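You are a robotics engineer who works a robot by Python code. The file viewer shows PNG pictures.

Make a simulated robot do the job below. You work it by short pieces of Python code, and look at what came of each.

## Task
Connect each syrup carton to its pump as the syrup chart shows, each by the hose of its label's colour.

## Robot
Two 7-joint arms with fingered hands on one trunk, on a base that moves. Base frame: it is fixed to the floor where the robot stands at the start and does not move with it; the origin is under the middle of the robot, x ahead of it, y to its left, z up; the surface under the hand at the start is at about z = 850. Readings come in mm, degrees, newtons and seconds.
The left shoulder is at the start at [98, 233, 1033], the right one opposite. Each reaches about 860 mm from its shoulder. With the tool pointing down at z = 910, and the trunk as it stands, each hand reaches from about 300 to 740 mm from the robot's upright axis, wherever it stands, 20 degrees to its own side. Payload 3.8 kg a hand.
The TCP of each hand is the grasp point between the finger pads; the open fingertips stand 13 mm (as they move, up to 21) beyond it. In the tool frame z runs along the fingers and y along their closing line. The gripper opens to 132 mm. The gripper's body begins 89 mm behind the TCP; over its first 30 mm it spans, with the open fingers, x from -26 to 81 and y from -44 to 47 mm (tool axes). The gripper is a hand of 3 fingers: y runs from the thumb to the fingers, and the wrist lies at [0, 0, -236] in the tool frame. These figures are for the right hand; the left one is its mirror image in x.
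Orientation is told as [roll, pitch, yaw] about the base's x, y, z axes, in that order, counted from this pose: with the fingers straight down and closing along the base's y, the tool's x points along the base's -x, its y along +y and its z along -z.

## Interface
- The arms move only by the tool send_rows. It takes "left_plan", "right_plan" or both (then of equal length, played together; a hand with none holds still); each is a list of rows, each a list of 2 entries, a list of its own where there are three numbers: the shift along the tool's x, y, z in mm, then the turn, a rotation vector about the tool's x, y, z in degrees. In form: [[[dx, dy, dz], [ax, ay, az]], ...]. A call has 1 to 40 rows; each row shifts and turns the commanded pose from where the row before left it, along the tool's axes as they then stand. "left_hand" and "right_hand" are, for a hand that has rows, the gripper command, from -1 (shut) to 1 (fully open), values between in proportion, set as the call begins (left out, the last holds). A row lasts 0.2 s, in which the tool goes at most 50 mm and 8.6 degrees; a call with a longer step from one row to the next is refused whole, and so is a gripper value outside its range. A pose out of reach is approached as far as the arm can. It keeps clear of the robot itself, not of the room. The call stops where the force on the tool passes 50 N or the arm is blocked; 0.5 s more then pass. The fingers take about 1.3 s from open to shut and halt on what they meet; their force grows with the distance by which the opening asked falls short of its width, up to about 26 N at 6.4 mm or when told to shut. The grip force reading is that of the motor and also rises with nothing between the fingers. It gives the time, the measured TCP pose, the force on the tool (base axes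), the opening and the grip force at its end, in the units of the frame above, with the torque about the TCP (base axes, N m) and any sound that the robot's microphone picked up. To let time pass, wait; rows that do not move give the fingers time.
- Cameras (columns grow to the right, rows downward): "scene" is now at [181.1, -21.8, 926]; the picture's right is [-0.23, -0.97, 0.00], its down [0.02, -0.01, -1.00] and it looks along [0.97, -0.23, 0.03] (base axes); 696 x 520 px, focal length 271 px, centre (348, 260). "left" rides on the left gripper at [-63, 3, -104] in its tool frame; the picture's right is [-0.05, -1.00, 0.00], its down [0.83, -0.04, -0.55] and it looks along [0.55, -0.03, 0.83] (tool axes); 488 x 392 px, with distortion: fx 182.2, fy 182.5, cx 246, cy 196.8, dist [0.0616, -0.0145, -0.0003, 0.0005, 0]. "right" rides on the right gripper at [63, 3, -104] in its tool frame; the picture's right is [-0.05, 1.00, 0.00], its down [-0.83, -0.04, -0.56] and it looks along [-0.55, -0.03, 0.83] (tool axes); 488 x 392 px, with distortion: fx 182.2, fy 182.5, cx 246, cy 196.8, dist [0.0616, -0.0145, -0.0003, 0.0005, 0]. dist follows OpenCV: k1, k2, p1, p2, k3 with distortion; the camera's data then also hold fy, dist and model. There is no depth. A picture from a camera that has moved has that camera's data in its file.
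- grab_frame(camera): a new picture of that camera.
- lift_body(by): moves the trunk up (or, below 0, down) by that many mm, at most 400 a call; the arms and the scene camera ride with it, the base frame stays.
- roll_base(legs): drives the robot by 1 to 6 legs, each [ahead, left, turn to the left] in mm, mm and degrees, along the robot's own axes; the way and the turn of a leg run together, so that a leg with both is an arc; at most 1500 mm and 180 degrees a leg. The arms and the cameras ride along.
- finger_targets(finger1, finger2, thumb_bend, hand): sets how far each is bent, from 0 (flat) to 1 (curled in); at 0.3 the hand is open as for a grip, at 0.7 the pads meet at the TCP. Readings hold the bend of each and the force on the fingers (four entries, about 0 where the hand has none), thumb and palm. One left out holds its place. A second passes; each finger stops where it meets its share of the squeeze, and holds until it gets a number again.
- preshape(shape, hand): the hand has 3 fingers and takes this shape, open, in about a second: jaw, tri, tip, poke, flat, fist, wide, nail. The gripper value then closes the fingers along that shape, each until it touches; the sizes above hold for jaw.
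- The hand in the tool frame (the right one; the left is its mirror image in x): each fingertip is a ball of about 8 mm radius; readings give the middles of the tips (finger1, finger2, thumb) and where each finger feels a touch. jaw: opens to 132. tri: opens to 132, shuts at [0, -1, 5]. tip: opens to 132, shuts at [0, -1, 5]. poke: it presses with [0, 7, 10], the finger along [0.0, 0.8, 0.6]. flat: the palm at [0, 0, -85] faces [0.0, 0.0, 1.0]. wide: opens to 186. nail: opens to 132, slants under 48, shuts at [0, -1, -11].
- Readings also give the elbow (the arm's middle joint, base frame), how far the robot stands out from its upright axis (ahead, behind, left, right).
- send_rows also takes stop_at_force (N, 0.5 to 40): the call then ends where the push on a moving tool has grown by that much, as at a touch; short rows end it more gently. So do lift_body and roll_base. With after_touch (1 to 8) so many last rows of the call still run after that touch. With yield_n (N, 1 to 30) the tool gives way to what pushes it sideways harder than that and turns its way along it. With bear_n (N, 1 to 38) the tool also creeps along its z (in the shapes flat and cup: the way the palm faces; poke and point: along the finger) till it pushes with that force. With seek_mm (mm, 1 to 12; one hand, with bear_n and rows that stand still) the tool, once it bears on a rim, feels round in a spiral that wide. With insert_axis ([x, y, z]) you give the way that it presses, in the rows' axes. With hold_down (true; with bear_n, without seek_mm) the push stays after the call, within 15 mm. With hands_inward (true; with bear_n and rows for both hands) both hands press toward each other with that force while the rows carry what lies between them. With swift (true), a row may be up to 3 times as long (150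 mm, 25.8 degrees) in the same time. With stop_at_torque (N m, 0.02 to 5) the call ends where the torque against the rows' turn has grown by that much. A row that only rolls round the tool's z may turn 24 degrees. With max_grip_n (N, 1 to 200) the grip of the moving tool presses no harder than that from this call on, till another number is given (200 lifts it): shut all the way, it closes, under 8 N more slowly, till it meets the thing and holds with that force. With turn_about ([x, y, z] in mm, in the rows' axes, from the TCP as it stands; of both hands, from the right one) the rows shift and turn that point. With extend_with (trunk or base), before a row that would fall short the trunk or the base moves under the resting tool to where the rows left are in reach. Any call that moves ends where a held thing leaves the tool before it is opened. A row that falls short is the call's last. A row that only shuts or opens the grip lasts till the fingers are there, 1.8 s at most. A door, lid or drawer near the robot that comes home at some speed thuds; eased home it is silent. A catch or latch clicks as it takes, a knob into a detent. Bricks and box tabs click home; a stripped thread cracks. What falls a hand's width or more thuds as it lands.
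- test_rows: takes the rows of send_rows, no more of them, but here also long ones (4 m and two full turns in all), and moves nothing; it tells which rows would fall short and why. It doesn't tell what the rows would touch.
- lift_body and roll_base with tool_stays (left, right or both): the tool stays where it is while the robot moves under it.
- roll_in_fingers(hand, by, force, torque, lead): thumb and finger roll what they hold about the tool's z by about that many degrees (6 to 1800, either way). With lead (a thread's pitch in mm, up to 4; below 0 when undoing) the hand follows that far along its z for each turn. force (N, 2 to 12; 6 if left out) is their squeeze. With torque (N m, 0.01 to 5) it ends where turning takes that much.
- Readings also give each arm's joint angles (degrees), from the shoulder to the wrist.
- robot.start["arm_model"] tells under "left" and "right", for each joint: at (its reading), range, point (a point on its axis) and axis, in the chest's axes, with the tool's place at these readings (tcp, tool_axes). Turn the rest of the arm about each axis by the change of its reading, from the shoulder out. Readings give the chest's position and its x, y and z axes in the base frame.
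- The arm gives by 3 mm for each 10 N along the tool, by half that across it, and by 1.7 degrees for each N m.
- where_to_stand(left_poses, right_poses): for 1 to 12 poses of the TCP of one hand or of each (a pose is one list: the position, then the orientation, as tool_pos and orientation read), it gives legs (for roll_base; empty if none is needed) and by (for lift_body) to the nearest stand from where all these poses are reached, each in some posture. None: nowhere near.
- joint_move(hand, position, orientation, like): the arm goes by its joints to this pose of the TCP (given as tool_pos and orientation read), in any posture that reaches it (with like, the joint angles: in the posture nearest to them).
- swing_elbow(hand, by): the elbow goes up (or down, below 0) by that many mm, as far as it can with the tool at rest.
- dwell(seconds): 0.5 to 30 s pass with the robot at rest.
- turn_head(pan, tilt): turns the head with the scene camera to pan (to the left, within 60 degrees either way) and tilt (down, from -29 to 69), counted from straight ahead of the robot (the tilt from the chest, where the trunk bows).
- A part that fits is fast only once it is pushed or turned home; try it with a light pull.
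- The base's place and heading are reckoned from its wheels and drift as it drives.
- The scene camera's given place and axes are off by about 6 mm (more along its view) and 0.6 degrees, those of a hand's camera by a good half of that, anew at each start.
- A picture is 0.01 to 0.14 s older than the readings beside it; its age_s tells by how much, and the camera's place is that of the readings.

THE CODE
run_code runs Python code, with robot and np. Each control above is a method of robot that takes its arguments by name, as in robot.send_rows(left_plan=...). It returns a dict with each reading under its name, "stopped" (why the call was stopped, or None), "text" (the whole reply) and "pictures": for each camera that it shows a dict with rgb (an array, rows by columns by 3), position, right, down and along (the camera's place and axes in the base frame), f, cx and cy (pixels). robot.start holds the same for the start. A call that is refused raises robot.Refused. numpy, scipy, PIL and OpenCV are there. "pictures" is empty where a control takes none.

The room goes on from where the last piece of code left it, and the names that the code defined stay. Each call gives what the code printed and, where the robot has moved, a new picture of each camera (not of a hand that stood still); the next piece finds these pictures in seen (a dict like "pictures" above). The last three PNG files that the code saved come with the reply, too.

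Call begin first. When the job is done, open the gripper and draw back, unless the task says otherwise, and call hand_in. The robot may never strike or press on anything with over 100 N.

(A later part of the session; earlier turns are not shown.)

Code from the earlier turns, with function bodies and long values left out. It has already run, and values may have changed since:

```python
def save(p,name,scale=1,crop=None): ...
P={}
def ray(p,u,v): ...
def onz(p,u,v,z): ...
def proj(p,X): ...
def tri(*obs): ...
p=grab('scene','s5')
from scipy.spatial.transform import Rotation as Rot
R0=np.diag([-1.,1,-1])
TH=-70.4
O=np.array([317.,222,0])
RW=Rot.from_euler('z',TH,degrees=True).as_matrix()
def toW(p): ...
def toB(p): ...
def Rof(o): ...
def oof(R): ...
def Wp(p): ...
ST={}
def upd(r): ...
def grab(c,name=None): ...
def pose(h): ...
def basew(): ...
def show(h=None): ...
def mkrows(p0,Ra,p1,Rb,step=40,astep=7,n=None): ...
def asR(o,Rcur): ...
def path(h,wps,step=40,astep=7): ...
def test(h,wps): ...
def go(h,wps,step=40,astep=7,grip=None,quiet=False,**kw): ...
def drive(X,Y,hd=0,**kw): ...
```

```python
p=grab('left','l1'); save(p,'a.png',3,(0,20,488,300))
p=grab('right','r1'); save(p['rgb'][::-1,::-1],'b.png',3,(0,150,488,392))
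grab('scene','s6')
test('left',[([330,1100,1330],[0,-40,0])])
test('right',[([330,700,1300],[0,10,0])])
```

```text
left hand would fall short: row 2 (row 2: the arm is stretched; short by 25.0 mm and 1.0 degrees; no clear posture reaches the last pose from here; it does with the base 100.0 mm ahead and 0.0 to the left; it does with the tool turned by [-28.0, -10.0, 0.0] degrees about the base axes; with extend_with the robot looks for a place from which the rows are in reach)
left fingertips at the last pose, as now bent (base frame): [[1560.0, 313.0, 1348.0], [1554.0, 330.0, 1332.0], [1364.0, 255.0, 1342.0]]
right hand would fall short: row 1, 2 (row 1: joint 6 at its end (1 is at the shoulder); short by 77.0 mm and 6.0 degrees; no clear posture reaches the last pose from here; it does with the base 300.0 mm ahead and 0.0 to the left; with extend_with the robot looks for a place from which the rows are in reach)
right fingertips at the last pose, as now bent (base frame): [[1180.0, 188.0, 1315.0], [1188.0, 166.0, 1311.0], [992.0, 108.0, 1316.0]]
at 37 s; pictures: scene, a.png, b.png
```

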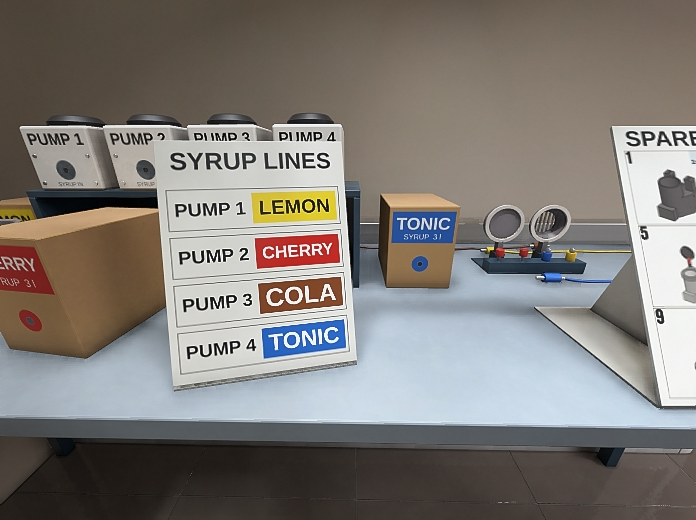

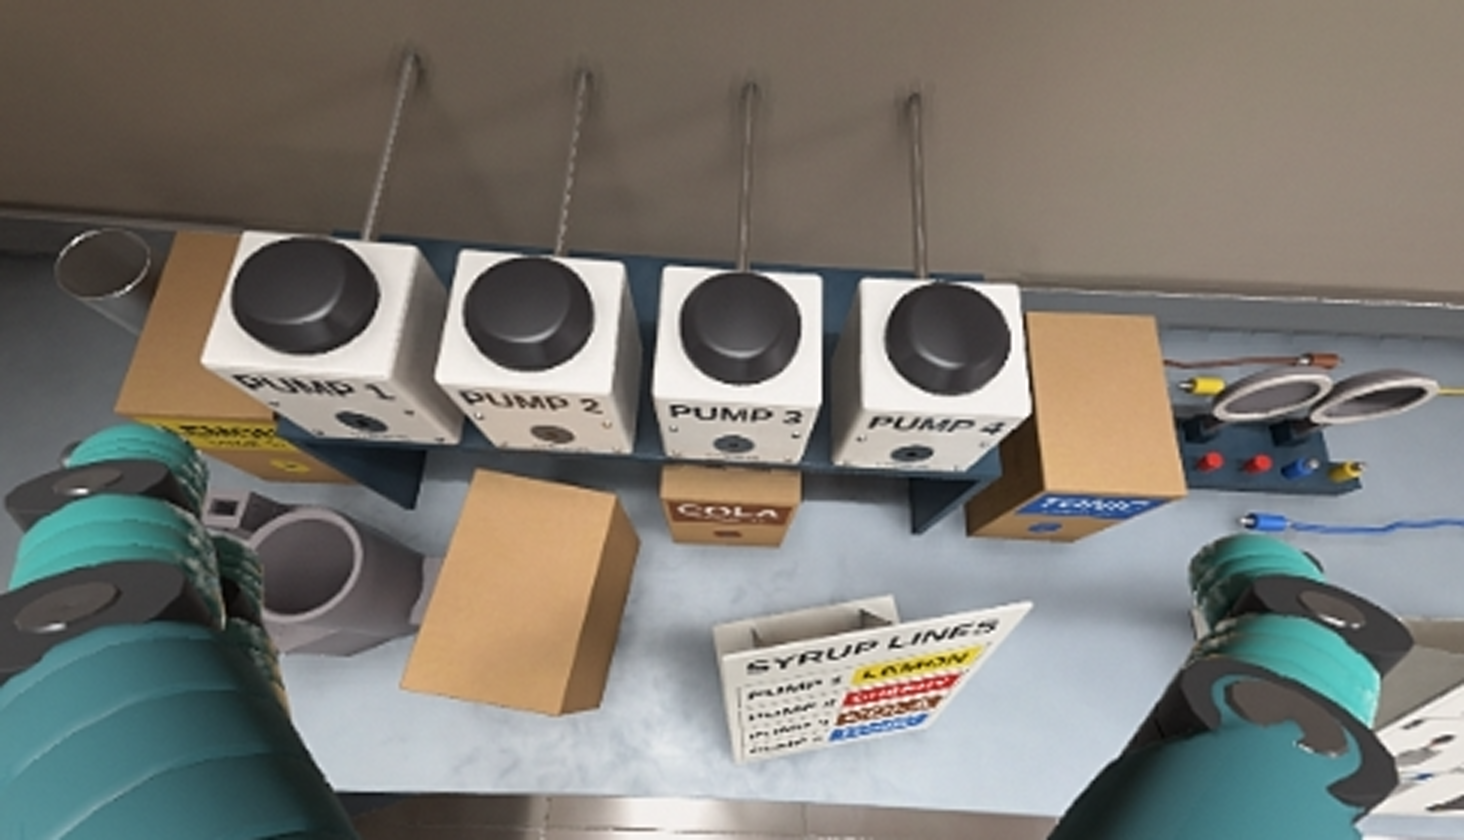

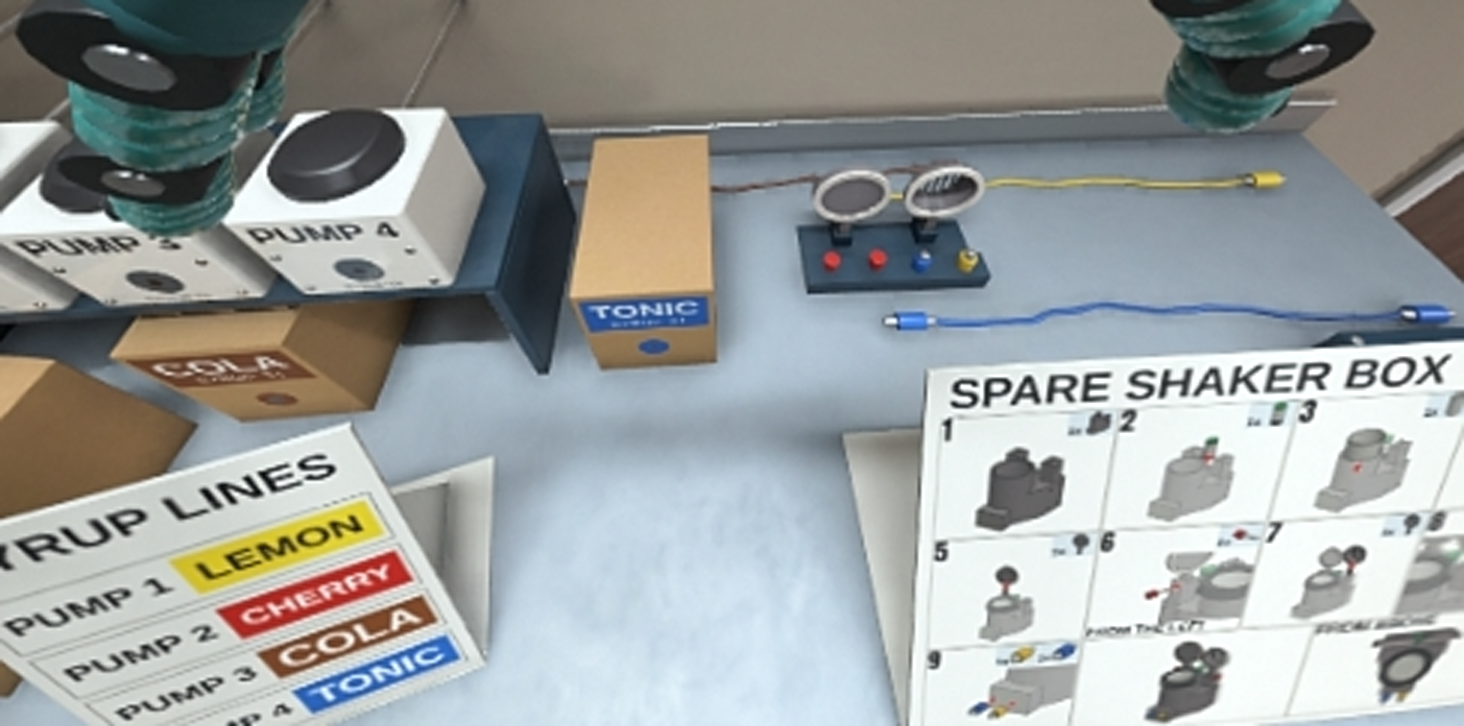

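```python
drive(-270,1000,0)
go('left',[([430,1250,1330],[0,-40,0])])
p=grab('left','l2'); save(p,'a.png',3,(0,40,488,340))
go('left',[([430,950,1330],[0,-40,0])])
p=grab('left','l3'); save(p,'b.png',3,(0,40,488,340))
```

```text
base [-271.7  999.4    0.2] None
left pos [ 431.7 1250.3 1327.5] ori [ -0.1 -39.9   0. ] F [ 0.3  0.1 -0.1] w 185.7 gf 0.1 elb [  31.  1307.2 1352.9] q [ 118.   44.  -64.   36. -102.   83.  -73.]
base [-271.5  999.4    0.2] trunk [-480.0, 1.0] t 40.9 stopped None
left pos [ 429.4 1090.3 1328.6] ori [ -0.1 -40.    0.1] F [ 0.3 -0.3 -0.9] w 185.7 gf 0.1 elb [  22.9 1151.2 1364.2] q [ 128.   18.  -68.    8. -102.   81.  -73.]
base [-271.5  999.4    0.2] trunk [-480.0, 1.0] t 42.7 stopped None
at 43 s; pictures: scene, right, left, a.png, b.png
```

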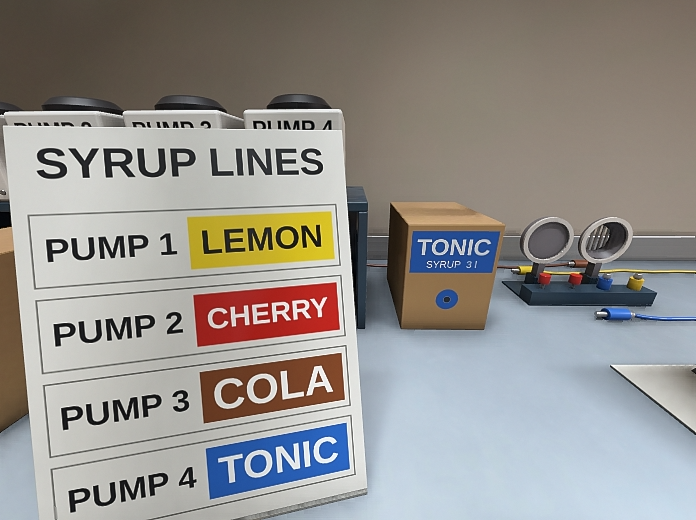

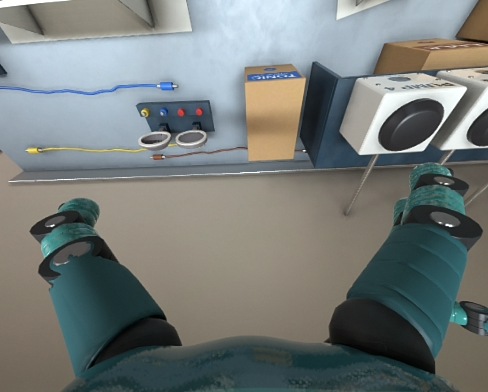

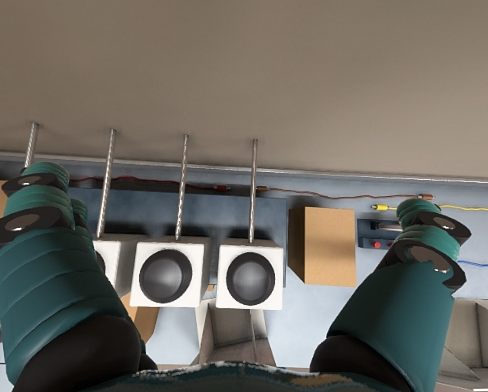

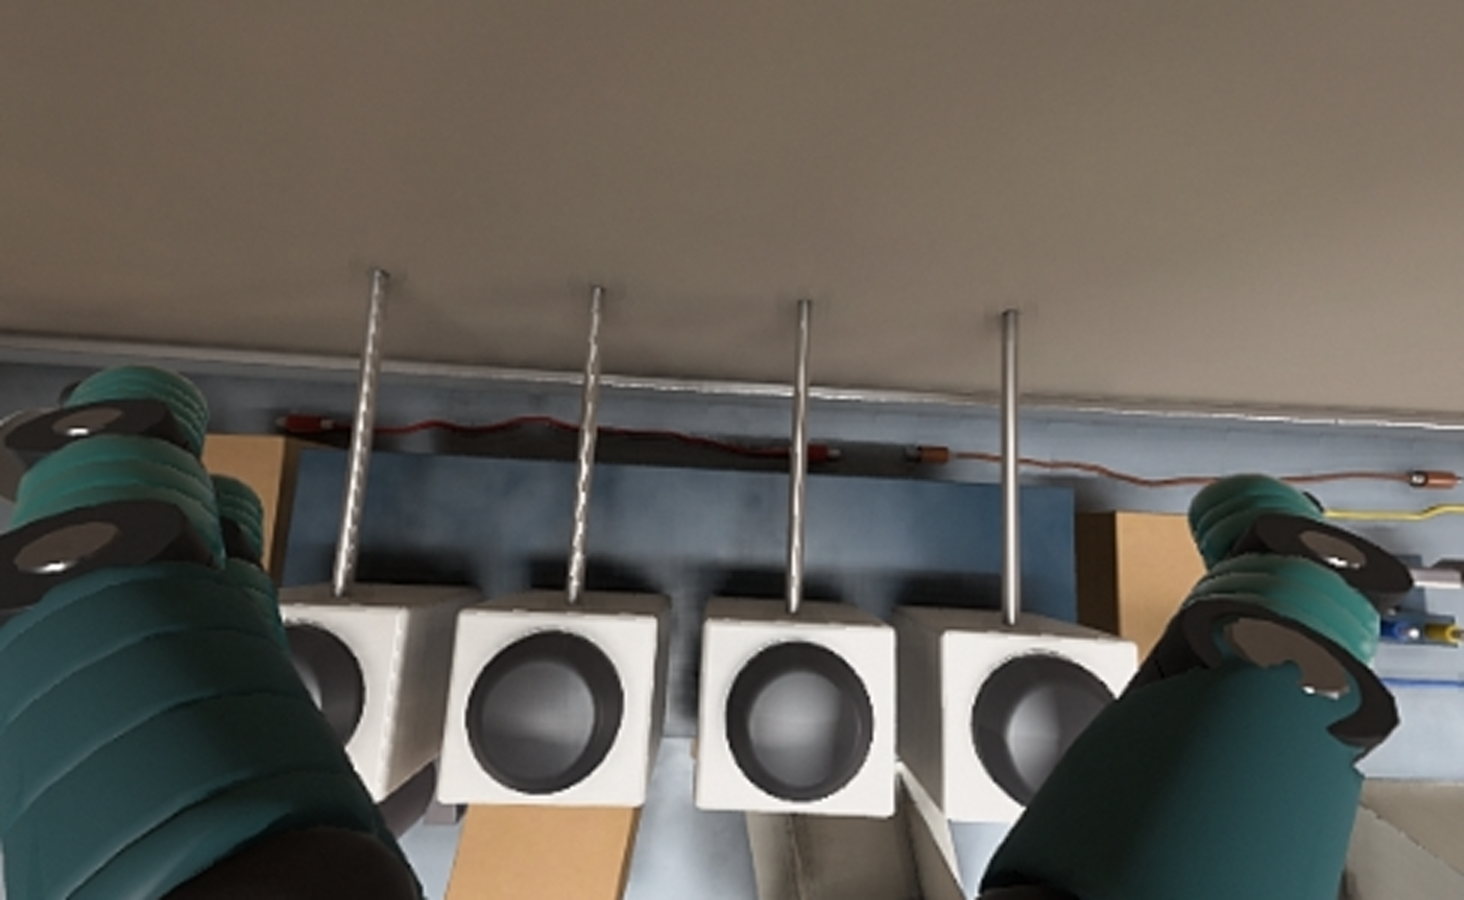

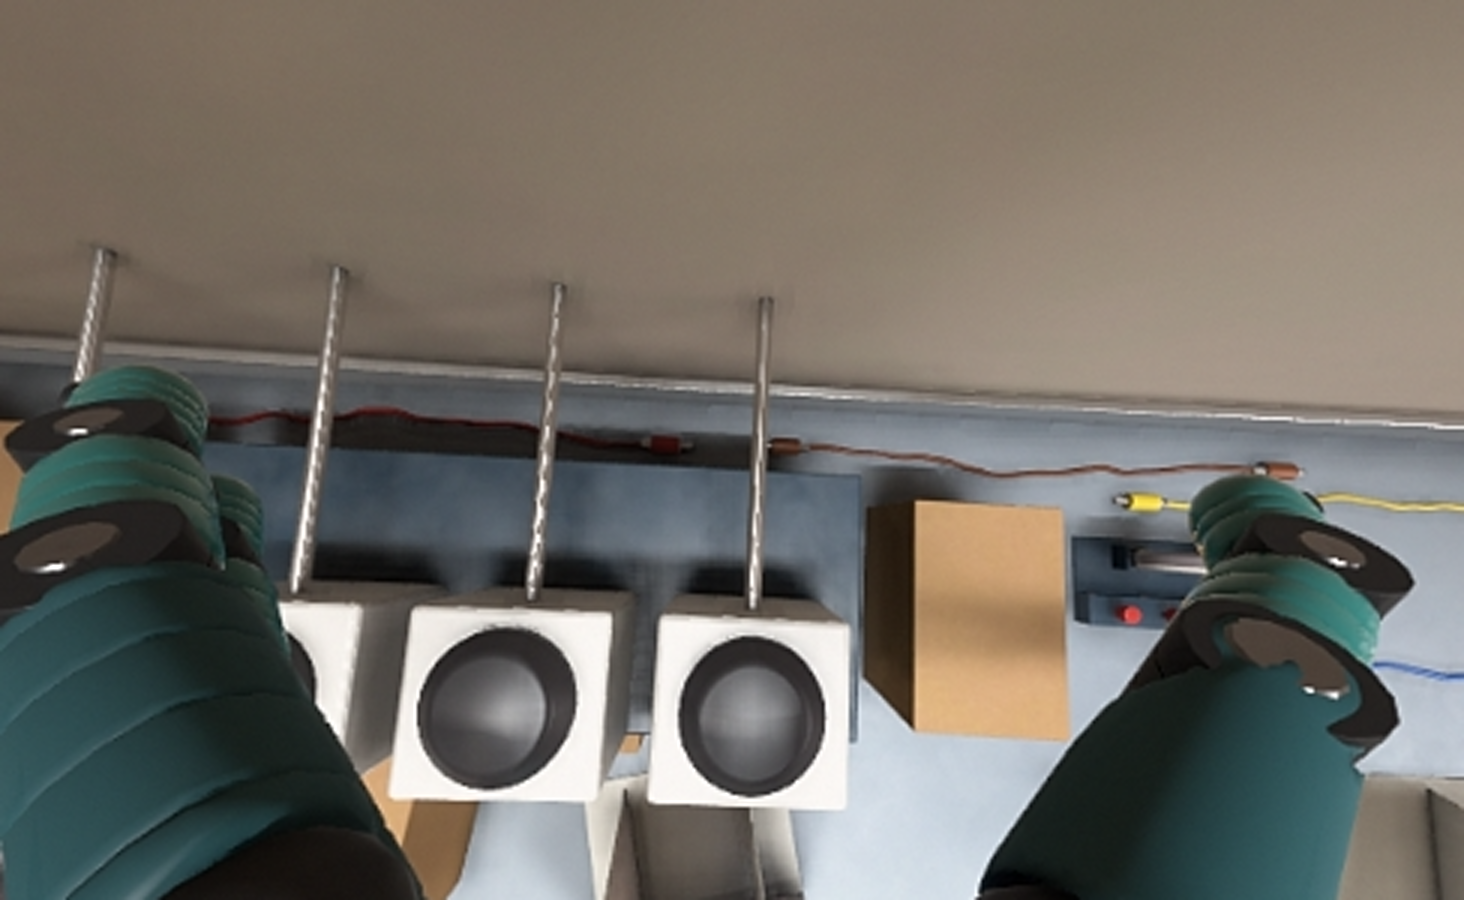

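```python
l1,l2,l3,r1=P['l1'],P['l2'],P['l3'],P['r1']
def A2(u,v): return (l2,u/3-1/3,v/3+40-1/3)
def A3(u,v): return (l3,u/3-1/3,v/3+40-1/3)
def A1(u,v): return (l1,u/3-1/3,v/3+20-1/3)
def AR(u,v): return (r1,487-(u/3-1/3),391-(v/3+150-1/3))
print('red L',onz(*A2(303,424),859),'tip',onz(*A2(277,422),859),'red R',onz(*A2(815,454),859),onz(*A3(662,444),859),'tip',onz(*A3(692,445),859))
print('red mid',[onz(*A2(u,v),853) for u,v in[(430,424),(550,421),(680,436)]])
print('brown L',tri(A2(933,454),A3(786,445)),'R',tri(A2(1438,479),A3(1280,470)))
print('brown mid',[onz(*A3(u,v),853) for u,v in[(930,457),(1010,475),(1100,468)]])
print('yellow L',tri(A3(1144,501),A1(1208,386)),onz(*A3(1144,501),859))
print('yellow R',onz(*AR(1267,180),859),'blue L',onz(*AR(912,321),859),onz(*A1(1270,522),859),'blue R',onz(*AR(1425,315),859))
print('pipe ends',tri(A2(378,273),A3(104,253),A1(410,57)),tri(A2(597,289),A3(339,269),A1(584,73)),tri(A2(805,302),A3(559,286),A1(750,87)),tri(A2(1010,313),A3(766,299),A1(913,97)))
print('pipe starts',tri(A2(575,602),A3(298,590)),tri(A2(794,610),A3(535,600)),tri(A2(1011,624),A3(754,609)))
print('shelf BR',tri(A2(1073,490),A3(860,477),A1(982,277)),'BL',tri(A2(302,450),A1(333,233)))
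print('shelf FR',tri(A3(856,741),A1(1000,478)),'FL',onz(*A1(277,437),1025))
print('pump4 top',tri(A2(941,632),A3(658,615),A1(862,280)),tri(A2(1137,644),A3(850,623),A1(1019,286)),tri(A3(846,808),A1(1030,417)),tri(A3(649,802),A1(866,411)))
print('tonic top',tri(A3(916,501),A1(1028,313)),tri(A3(1062,508),A1(1156,317)),tri(A3(1068,740),A1(1186,496)),tri(A3(915,731),A1(1042,491)))
print('ports',[tri(A1(*a),(P['s5'],40+b[0]/4,110+b[1]/4)) for a,b in[((358,421),(553,220)),((551,432),(744,220))]],tri(A1(911,454),AR(358,271)),tri(A1(734,443),AR(156,281)))
print('lip',onz(*A3(700,395),850),onz(*A3(700,375),905))
```

```text
red L [ 507.5 1687.2  859. ] tip [ 508.2 1712.2  859. ] red R [ 501.8 1153.3  859. ] [ 503.4 1161.   859. ] tip [ 503.8 1128.4  859. ]
red mid [array([ 515.2, 1566.3,  853. ]), array([ 525.1, 1442.5,  853. ]), array([ 515.7, 1301.7,  853. ])]
brown L (array([ 507.2, 1026.3,  864.7]), [0.3, 0.3]) R (array([501.9, 507.6, 873.8]), [0.4, 0.4])
brown mid [array([503. , 864.8, 853. ]), array([486.8, 777. , 853. ]), array([498.8, 678.9, 853. ])]
yellow L (array([463.4, 638. , 861.7]), [1.5, 1.5]) [464.  637.7 859. ]
yellow R [461.8 105.9 859. ] blue L [296.6 601.8 859. ] [294.5 599.3 859. ] blue R [282.6  78.8 859. ]
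pipe ends (array([ 566.4, 1475.1, 1103.8]), [0.7, 1.1, 1.8]) (array([ 566. , 1339.7, 1104.6]), [0.4, 0.7, 0.9]) (array([ 565.1, 1205.2, 1104.5]), [0.2, 0.6, 0.8]) (array([ 564.1, 1071. , 1104.8]), [0.3, 0.5, 0.5])
pipe starts (array([ 368.6, 1339.2, 1105.1]), [0.3, 0.3]) (array([ 366.6, 1205.5, 1100.6]), [0.9, 0.9]) (array([ 364.8, 1070.8, 1101.1]), [0.3, 0.3])
shelf BR (array([ 457.1,  987.5, 1033.6]), [1.0, 0.7, 0.6]) BL (array([ 461. , 1559.7, 1032.3]), [1.1, 1.1])
shelf FR (array([ 264. ,  987.4, 1028.9]), [0.7, 0.7]) FL [ 271.7 1567.3 1025. ]
pump4 top (array([ 363.1, 1126. , 1131.3]), [0.3, 1.1, 1.4]) (array([ 362.5, 1017.4, 1131.8]), [0.4, 0.7, 0.5]) (array([ 264.8, 1018.2, 1129. ]), [0.5, 0.5]) (array([ 264.9, 1125. , 1129. ]), [1.2, 1.2])
tonic top (array([ 442.5,  933.9, 1006.1]), [1.2, 1.2]) (array([ 441.9,  815.4, 1006.5]), [1.5, 1.5]) (array([ 263.6,  818. , 1005.2]), [0.7, 0.7]) (array([ 264.3,  936.1, 1002.1]), [0.8, 0.8])
ports [(array([ 268.1, 1467.1, 1075. ]), [8.2, 8.2]), (array([ 268.6, 1334.8, 1073.2]), [8.1, 8.1])] (array([ 269.5, 1069.5, 1057.8]), [0.7, 0.7]) (array([ 273.6, 1207.6, 1055. ]), [0.6, 0.6])
lip [ 561.9 1122.8  850. ] [ 568.9 1121.1  905. ]
at 43 s; pictures: none, as the robot has not moved
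```

```python
go('left',[([330,1400,1330],[0,-45,0])],quiet=True)
go('left',[([250,1600,1300],[0,-45,0])])
p=grab('left','l4'); save(p,'a.png',3,(0,40,488,340))
go('left',[([250,1400,1300],[0,-45,0]),([250,1180,1280],[0,-40,0])])
p=grab('left','l5'); save(p,'b.png',3,(0,40,488,340))
```

```text
left pos [ 247.9 1598.2 1303.5] ori [  0.4 -44.8  -0.2] F [-0.5  0.4  0.1] w 185.7 gf 0.0 elb [-155.4 1530.7 1303.1] q [ 96.  98. -55.  64. -81.  79. -98.]
base [-271.5  999.4    0.2] trunk [-480.0, 1.0] t 47.3 stopped None
left pos [ 252.6 1182.7 1278.1] ori [  0.3 -40.    0.1] F [-0.6 -0.4  0. ] w 185.7 gf 0.0 elb [ -16.2 1425.6 1334.6] q [111.  67. -59. 103. -98.  94. -29.]
base [-271.5  999.4    0.2] trunk [-480.0, 1.0] t 50.0 stopped None
at 50 s; pictures: scene, left, a.png, b.png
```

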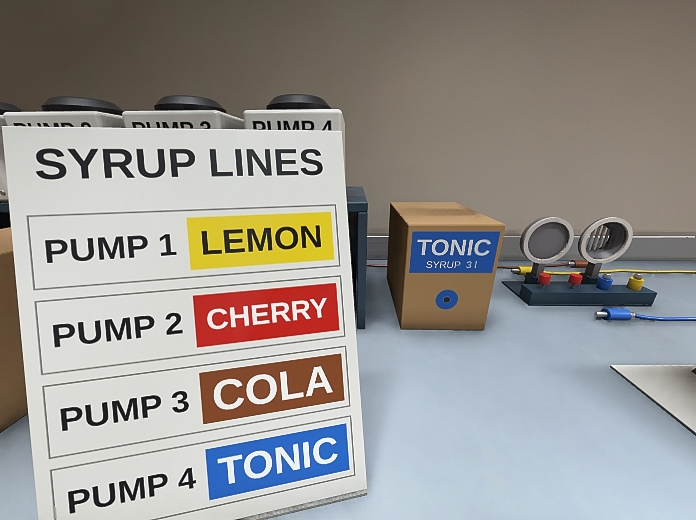

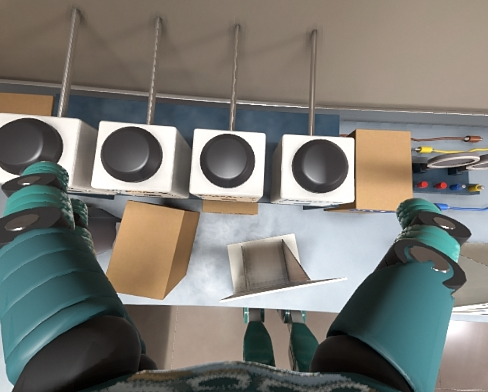

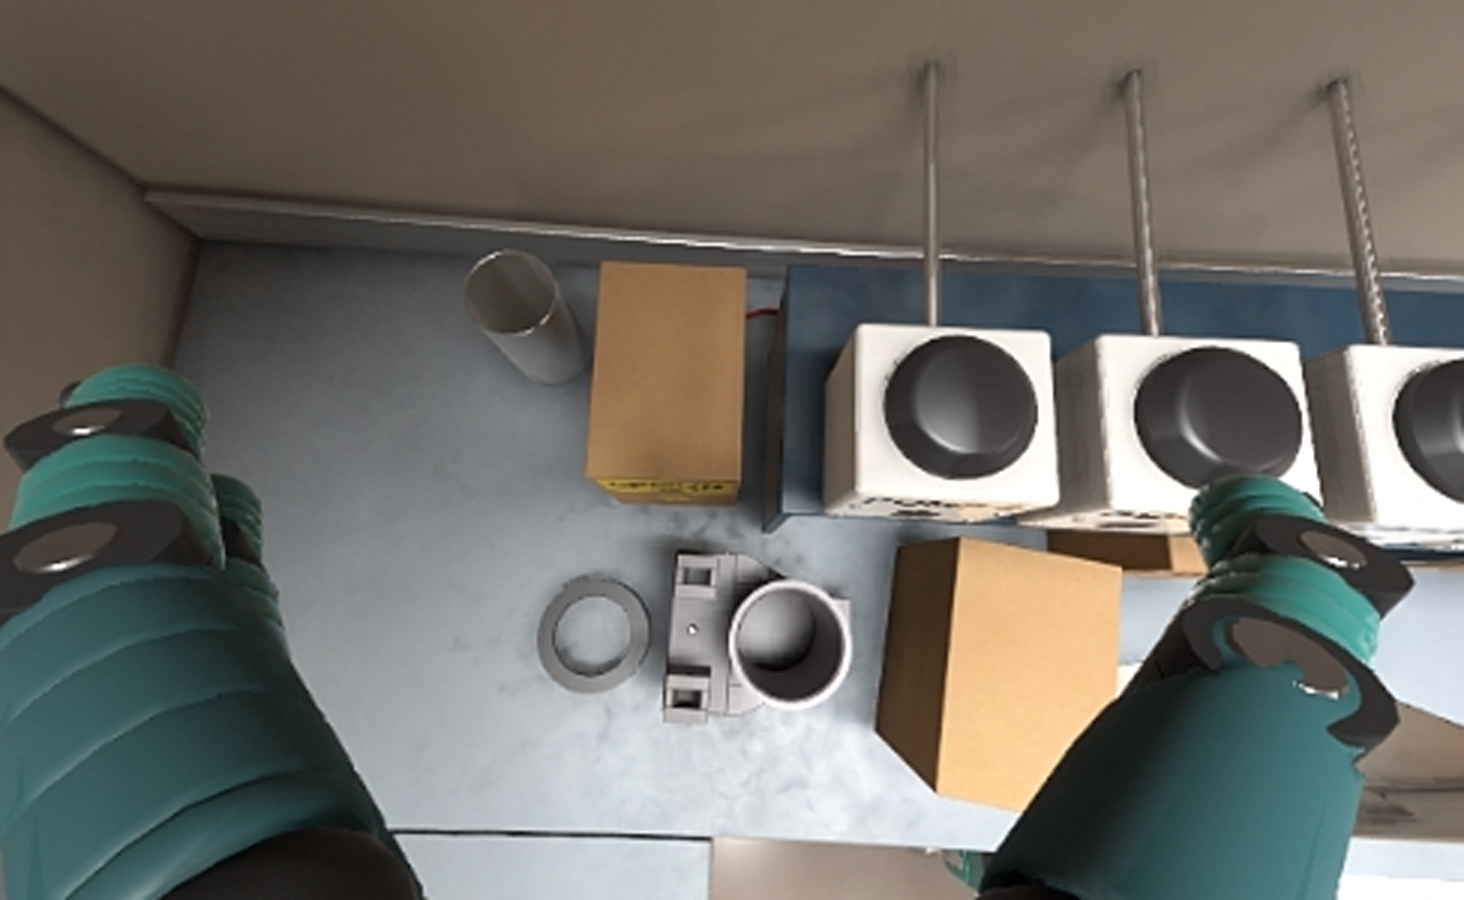

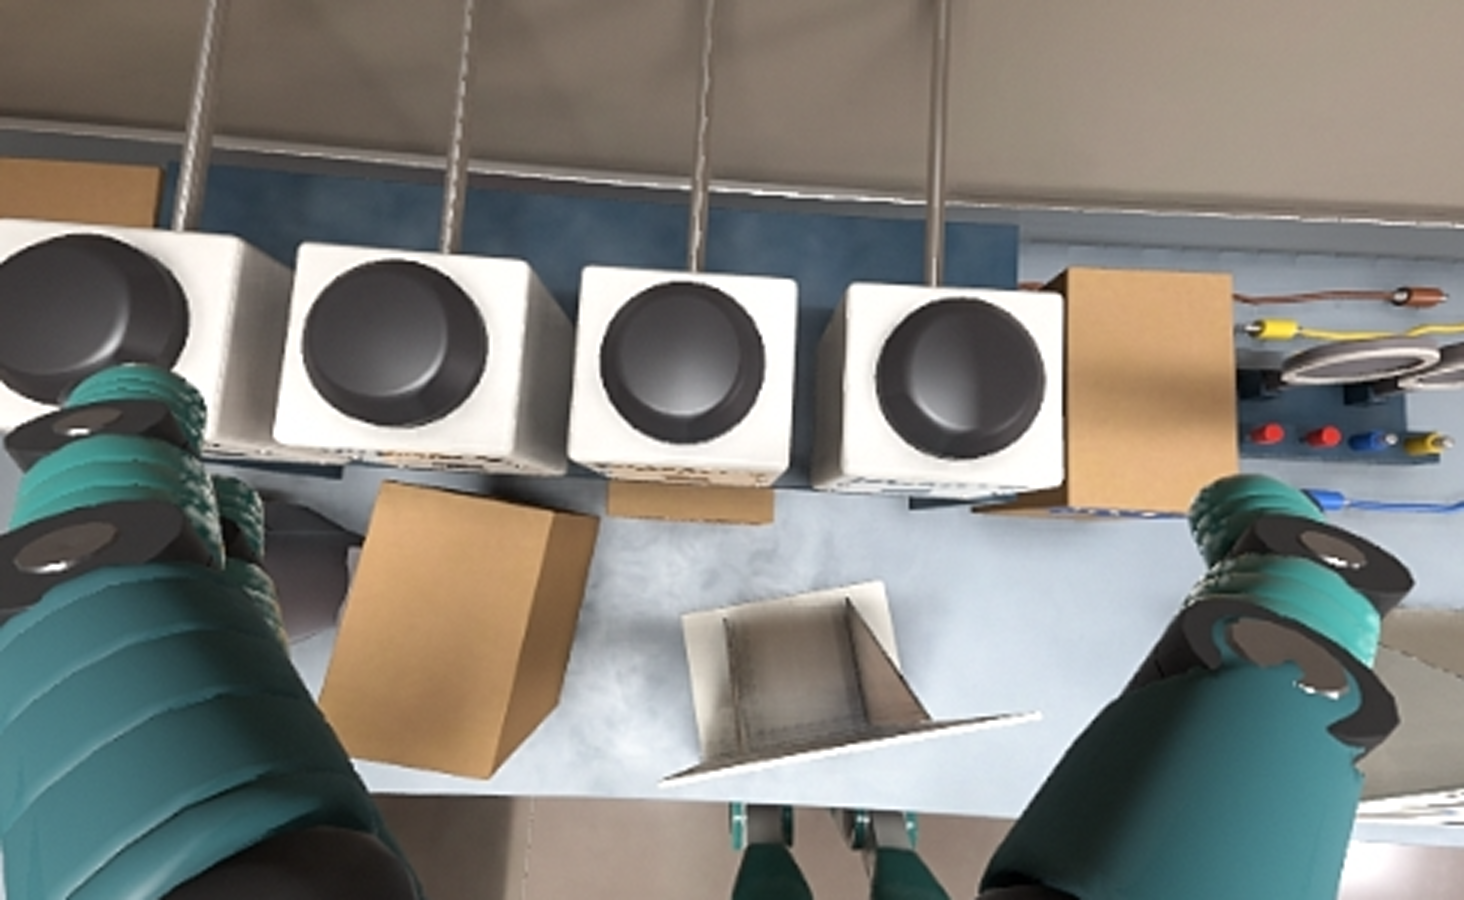

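```python
l4,l5=P['l4'],P['l5']
def A4(u,v): return (l4,u/3-1/3,v/3+40-1/3)
def A5(u,v): return (l5,u/3-1/3,v/3+40-1/3)
print('lemon top',[onz(*A4(u,v),1005) for u,v in[(602,263),(746,268),(741,482),(586,475)]], tri(A4(746,268),A5(164,167)),tri(A4(586,475),A1(116,412)))
print('lemon bot',onz(*A4(736,504),855))
print('cherry top',tri(A4(961,539),A5(386,481),A1(478,469)),tri(A4(1121,568),A5(555,513),A1(615,495)),tri(A5(489,778),A1(560,715)),tri(A4(937,793),A1(402,688)))
print('cherry bot',tri(A5(599,518),A1(640,543)),tri(A5(559,704),A1(598,706)),onz(*A4(877,731),855),onz(*A4(898,547),855))
print('cola top',tri(A5(609,515),A1(661,497)),tri(A5(773,523),A1(801,503)),'bot',onz(*A1(675,542),855),onz(*A1(781,546),855))
print('chart top',tri(A5(661,783),A1(722,659)),tri(A5(1040,716),A1(1032,602),AR(349,424)))
print('chart base',tri(A5(682,617),A1(712,624)),tri(A5(883,581),A1(893,595),AR(494,458)),onz(*A1(737,762),855),onz(*A1(928,729),855),onz(*AR(486,665),855))
print('grey tower',tri(A4(697,575),A1(224,508)),onz(*A4(678,554),975),onz(*A4(716,555),975),onz(*A4(664,710),975),onz(*A4(706,711),975))
print('grey ring',tri(A4(790,644),A1(298,563)),onz(*A4(790,580),985),onz(*A4(852,644),985),onz(*A4(730,644),985))
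print('grey base', onz(*A4(740,554),940),onz(*A4(740,554),855))
print('ring',onz(*A4(594,634),870),onz(*A4(538,634),870))
print('glass',tri(A4(510,292),A1(103,263)),onz(*A4(548,350),855))
print('other table',onz(*A4(711,840),855),onz(*A4(711,895),855),onz(*A4(400,831),855),'edge',onz(*A5(400,795),855),onz(*A5(1000,817),855))
print('feet',onz(*A5(760,810),0),onz(*A5(885,815),0))
print('side wall',onz(*A4(200,240),855))
p=P['s5']
print('spare chart',[onz(*AR(u,v),855) for u,v in[(843,434)]],tri(AR(927,370),(P['s6'],612,126)))
print('rack',[onz(*A3(u,v),858) for u,v in[(1072,537),(1076,626)]],[onz(*AR(u,v),858) for u,v in[(797,226),(957,221),(990,285),(806,293)]])
print('rings',tri(AR(850,195),A1(1272,397),(P['s6'],505,222)),tri(AR(945,193),A1(1375,398),(P['s6'],550,222)))
```

```text
lemon top [array([ 471.9, 1712.7, 1005. ]), array([ 474.9, 1594.1, 1005. ]), array([ 294.4, 1591.3, 1005. ]), array([ 294.6, 1710.2, 1005. ])] (array([ 475.9, 1594.1, 1003.5]), [0.1, 0.1]) (array([ 295. , 1710.3, 1004.2]), [0.3, 0.3])
lemon bot [ 297.6 1591.4  855. ]
cherry top (array([ 259.5, 1421.7, 1004.7]), [1.5, 0.3, 1.6]) (array([ 242.3, 1305.3, 1005.8]), [0.3, 0.9, 0.9]) (array([  67.2, 1330.6, 1005.8]), [0.9, 0.9]) (array([  83.7, 1447.7, 1004.1]), [0.3, 0.3])
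cherry bot (array([ 241.7, 1306. ,  855.4]), [1.2, 1.2]) (array([  69.2, 1331.2,  857.4]), [1.0, 1.0]) [  85.  1447.4  855. ] [ 260.5 1422.6  855. ]
cola top (array([ 242.1, 1266.6, 1008.6]), [0.3, 0.3]) (array([ 241.1, 1149.4, 1012.1]), [0.9, 0.9]) bot [ 244.2 1266.3  855. ] [ 244.5 1147.5  855. ]
chart top (array([ 105.9, 1211. , 1099.6]), [0.1, 0.1]) (array([ 149.4, 1011.7, 1096.4]), [4.9, 0.3, 4.6])
chart base (array([ 153.1, 1220.3,  871.6]), [0.5, 0.5]) (array([ 195.5, 1020.5,  843.9]), [4.1, 0.6, 3.6]) [  20.5 1189.9  855. ] [ 57.8 995.7 855. ] [ 64.3 987.6 855. ]
grey tower (array([ 222.7, 1622.2,  988.3]), [0.1, 0.1]) [ 238.8 1638.9  975. ] [ 239.2 1608.3  975. ] [ 122.5 1642.   975. ] [ 122.8 1610.3  975. ]
grey ring (array([ 176.4, 1549.5,  996.3]), [1.0, 1.0]) [ 221.9 1549.3  985. ] [ 176.2 1501.   985. ] [ 172.5 1594.3  985. ]
grey base [ 242.4 1587.9  940. ] [ 246.3 1585.2  855. ]
ring [ 164.9 1722.5  870. ] [ 163.5 1774.9  870. ]
glass (array([ 454.7, 1794.1,  980.3]), [0.3, 0.3]) [ 456.5 1801.4  855. ]
other table [ -11.1 1601.9  855. ] [ -53.5 1599.7  855. ] [  -7.2 1879.   855. ] edge [ -10.8 1463.2  855. ] [-14.8 917.6 855. ]
feet [-412.8 1066.1    0. ] [-412.6  768.9    0. ]
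side wall [ 555.9 2171.4  855. ]
spare chart [array([195.2, 696.6, 855. ])] (array([ 150.4,  696.6, 1119. ]), [4.3, 4.3])
rack [array([421.9, 714.7, 858. ]), array([328.9, 714.1, 858. ])] [array([422.3, 705.1, 858. ]), array([419.4, 509.2, 858. ]), array([334.1, 503.4, 858. ]), array([334.2, 708.4, 858. ])]
rings (array([393.8, 658.4, 953.2]), [2.9, 5.3, 8.0]) (array([394.4, 557.6, 952.8]), [2.7, 5.5, 6.8])
at 50 s; pictures: none, as the robot has not moved
```

```python
ims=[]
for sh in ['tip','tri','nail','jaw']:
    r=upd(robot.preshape(shape=sh,hand='left'))
    print(sh,r['left_fingertips'],r['left_grip_width'],r['left_bend'])
    r=upd(robot.send_rows(left_plan=[[[0,0,0],[0,0,0]]],left_hand=-0.7))
    print('  ',r['left_fingertips'],r['left_grip_width'],r['left_bend'])
    ims.append(r['pictures']['left']['rgb'])
save(np.vstack([np.hstack(ims[:2]),np.hstack(ims[2:])]),'a.png',1.5)
robot.turn_head(pan=40,tilt=-29)
save(grab('scene'),'b.png',1.5)
```

```text
tip [[-12.1, 74.8, 4.6], [12.5, 74.6, 5.1], [0.2, -76.4, 3.5]] 132.1 [0.29, 0.29, 0.18]
   [[-11.9, 17.2, 5.1], [11.3, 17.0, 4.7], [0.0, -18.8, 3.7]] 20.3 [0.64, 0.64, 0.63]
Traceback (most recent call last):
  File "code15", line 8, in <module>
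    ims.append(r['pictures']['left']['rgb'])
               ~~~~~~~~~~~~~^^^^^^^^
KeyError: 'left'
at 54 s; pictures: scene, left
```

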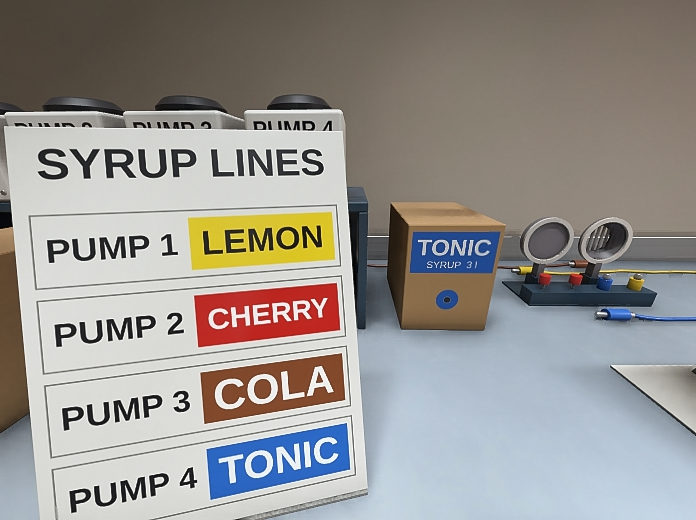

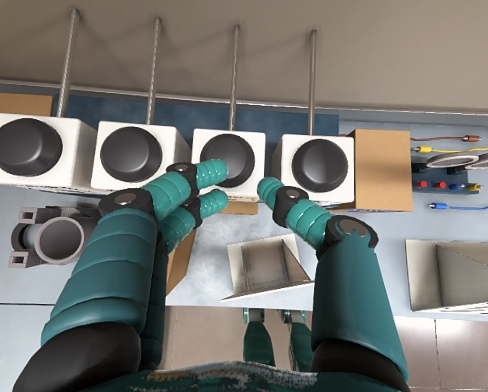

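```python
ims=[]
for sh in ['tip','tri','nail','jaw']:
    r=upd(robot.preshape(shape=sh,hand='left'))
    print(sh,r['left_fingertips'],r['left_grip_width'],r['left_bend'])
    r=upd(robot.send_rows(left_plan=[[[0,0,0],[0,0,0]]],left_hand=-0.7))
    print('  ',r['left_fingertips'],r['left_grip_width'],r['left_bend'])
    ims.append(grab('left')['rgb'])
save(np.vstack([np.hstack(ims[:2]),np.hstack(ims[2:])]),'a.png',1.5)
robot.turn_head(pan=25,tilt=-29)
save(grab('scene'),'b.png',1.5)
```

```text
tip [[-11.6, 64.1, 6.3], [12.2, 64.7, 6.3], [-0.4, -69.1, 5.1]] 108.7 [0.36, 0.36, 0.36]
   [[-11.7, 13.8, 3.8], [12.1, 13.7, 4.1], [-0.8, -15.5, 3.1]] 19.6 [0.67, 0.67, 0.64]
tri [[-12.4, 71.1, 5.8], [11.8, 71.3, 6.2], [-0.7, -73.5, 5.3]] 125.8 [0.31, 0.31, 0.32]
   [[-12.0, 14.2, 3.5], [12.5, 14.5, 2.9], [-0.1, -16.1, 2.4]] 19.6 [0.67, 0.67, 0.65]
nail [[-12.8, 72.6, 5.5], [12.4, 71.7, 5.6], [0.2, -74.3, 5.6]] 131.8 [0.31, 0.31, 0.32]
   [[-12.3, 16.5, -11.1], [12.8, 17.2, -10.4], [0.0, -18.6, -11.7]] 19.7 [0.7, 0.7, 0.53]
jaw [[-12.1, 72.5, 6.4], [12.6, 73.1, 6.2], [-0.3, -73.0, 5.2]] 126.2 [0.31, 0.31, 0.32]
   [[-12.8, 17.1, 4.5], [11.6, 16.7, 5.0], [-0.3, -18.1, 3.7]] 19.5 [0.65, 0.65, 0.64]
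at 69 s; pictures: scene, a.png, b.png
```

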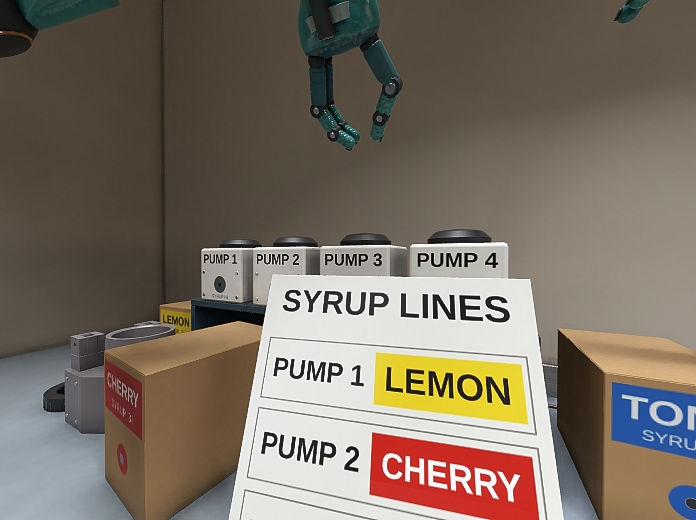

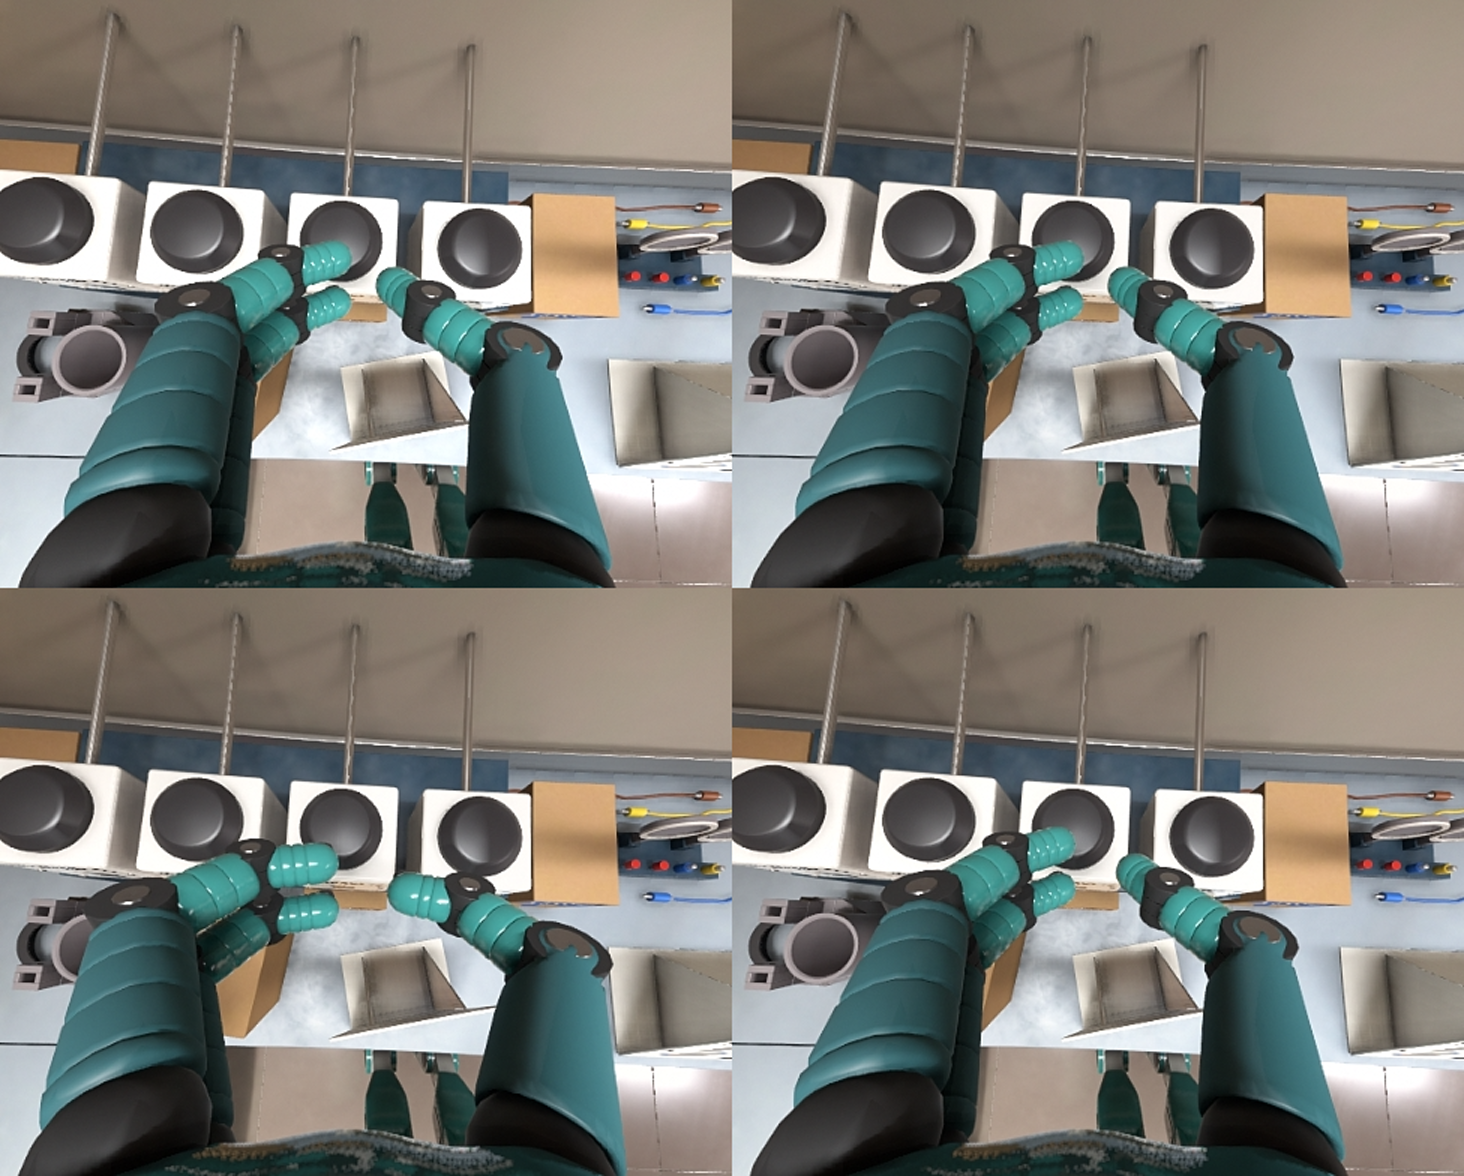

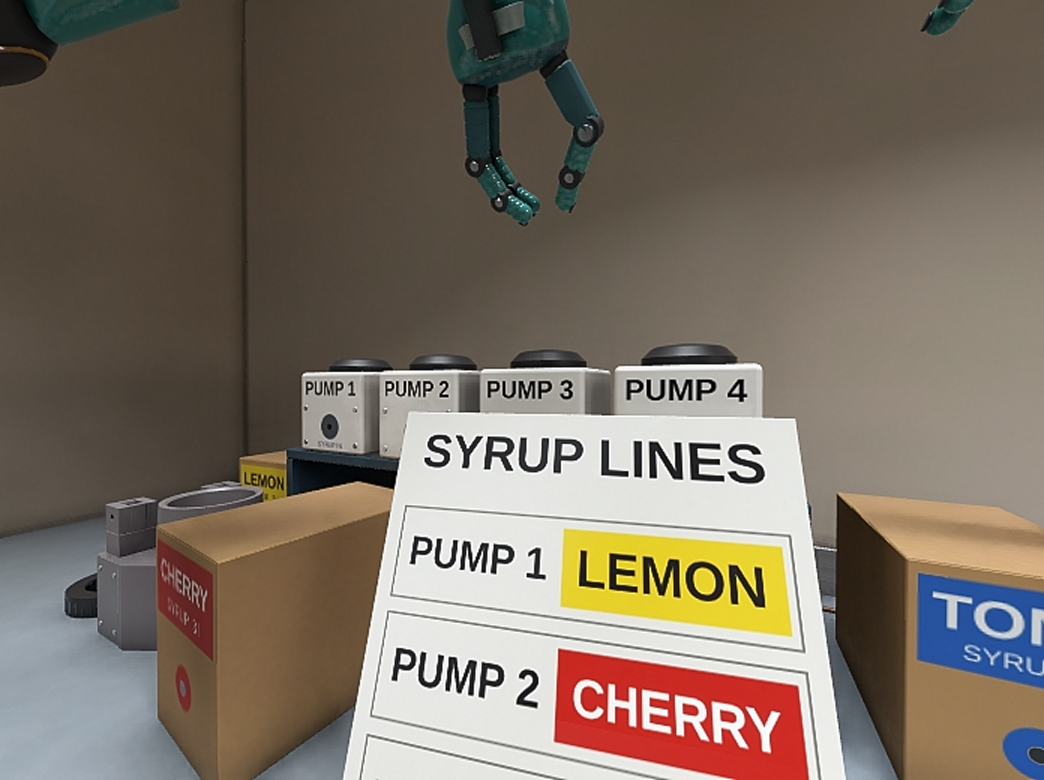

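```python
save(P['s2'],'a.png',6,(470,385,690,485))
save(P['s4'],'b.png',6,(60,230,250,375))
robot.turn_head(pan=-20,tilt=20)
p=grab('scene','s7'); save(p,'c.png',4,(240,160,560,350))
```

```text
at 71 s; pictures: scene, a.png, b.png, c.png
```

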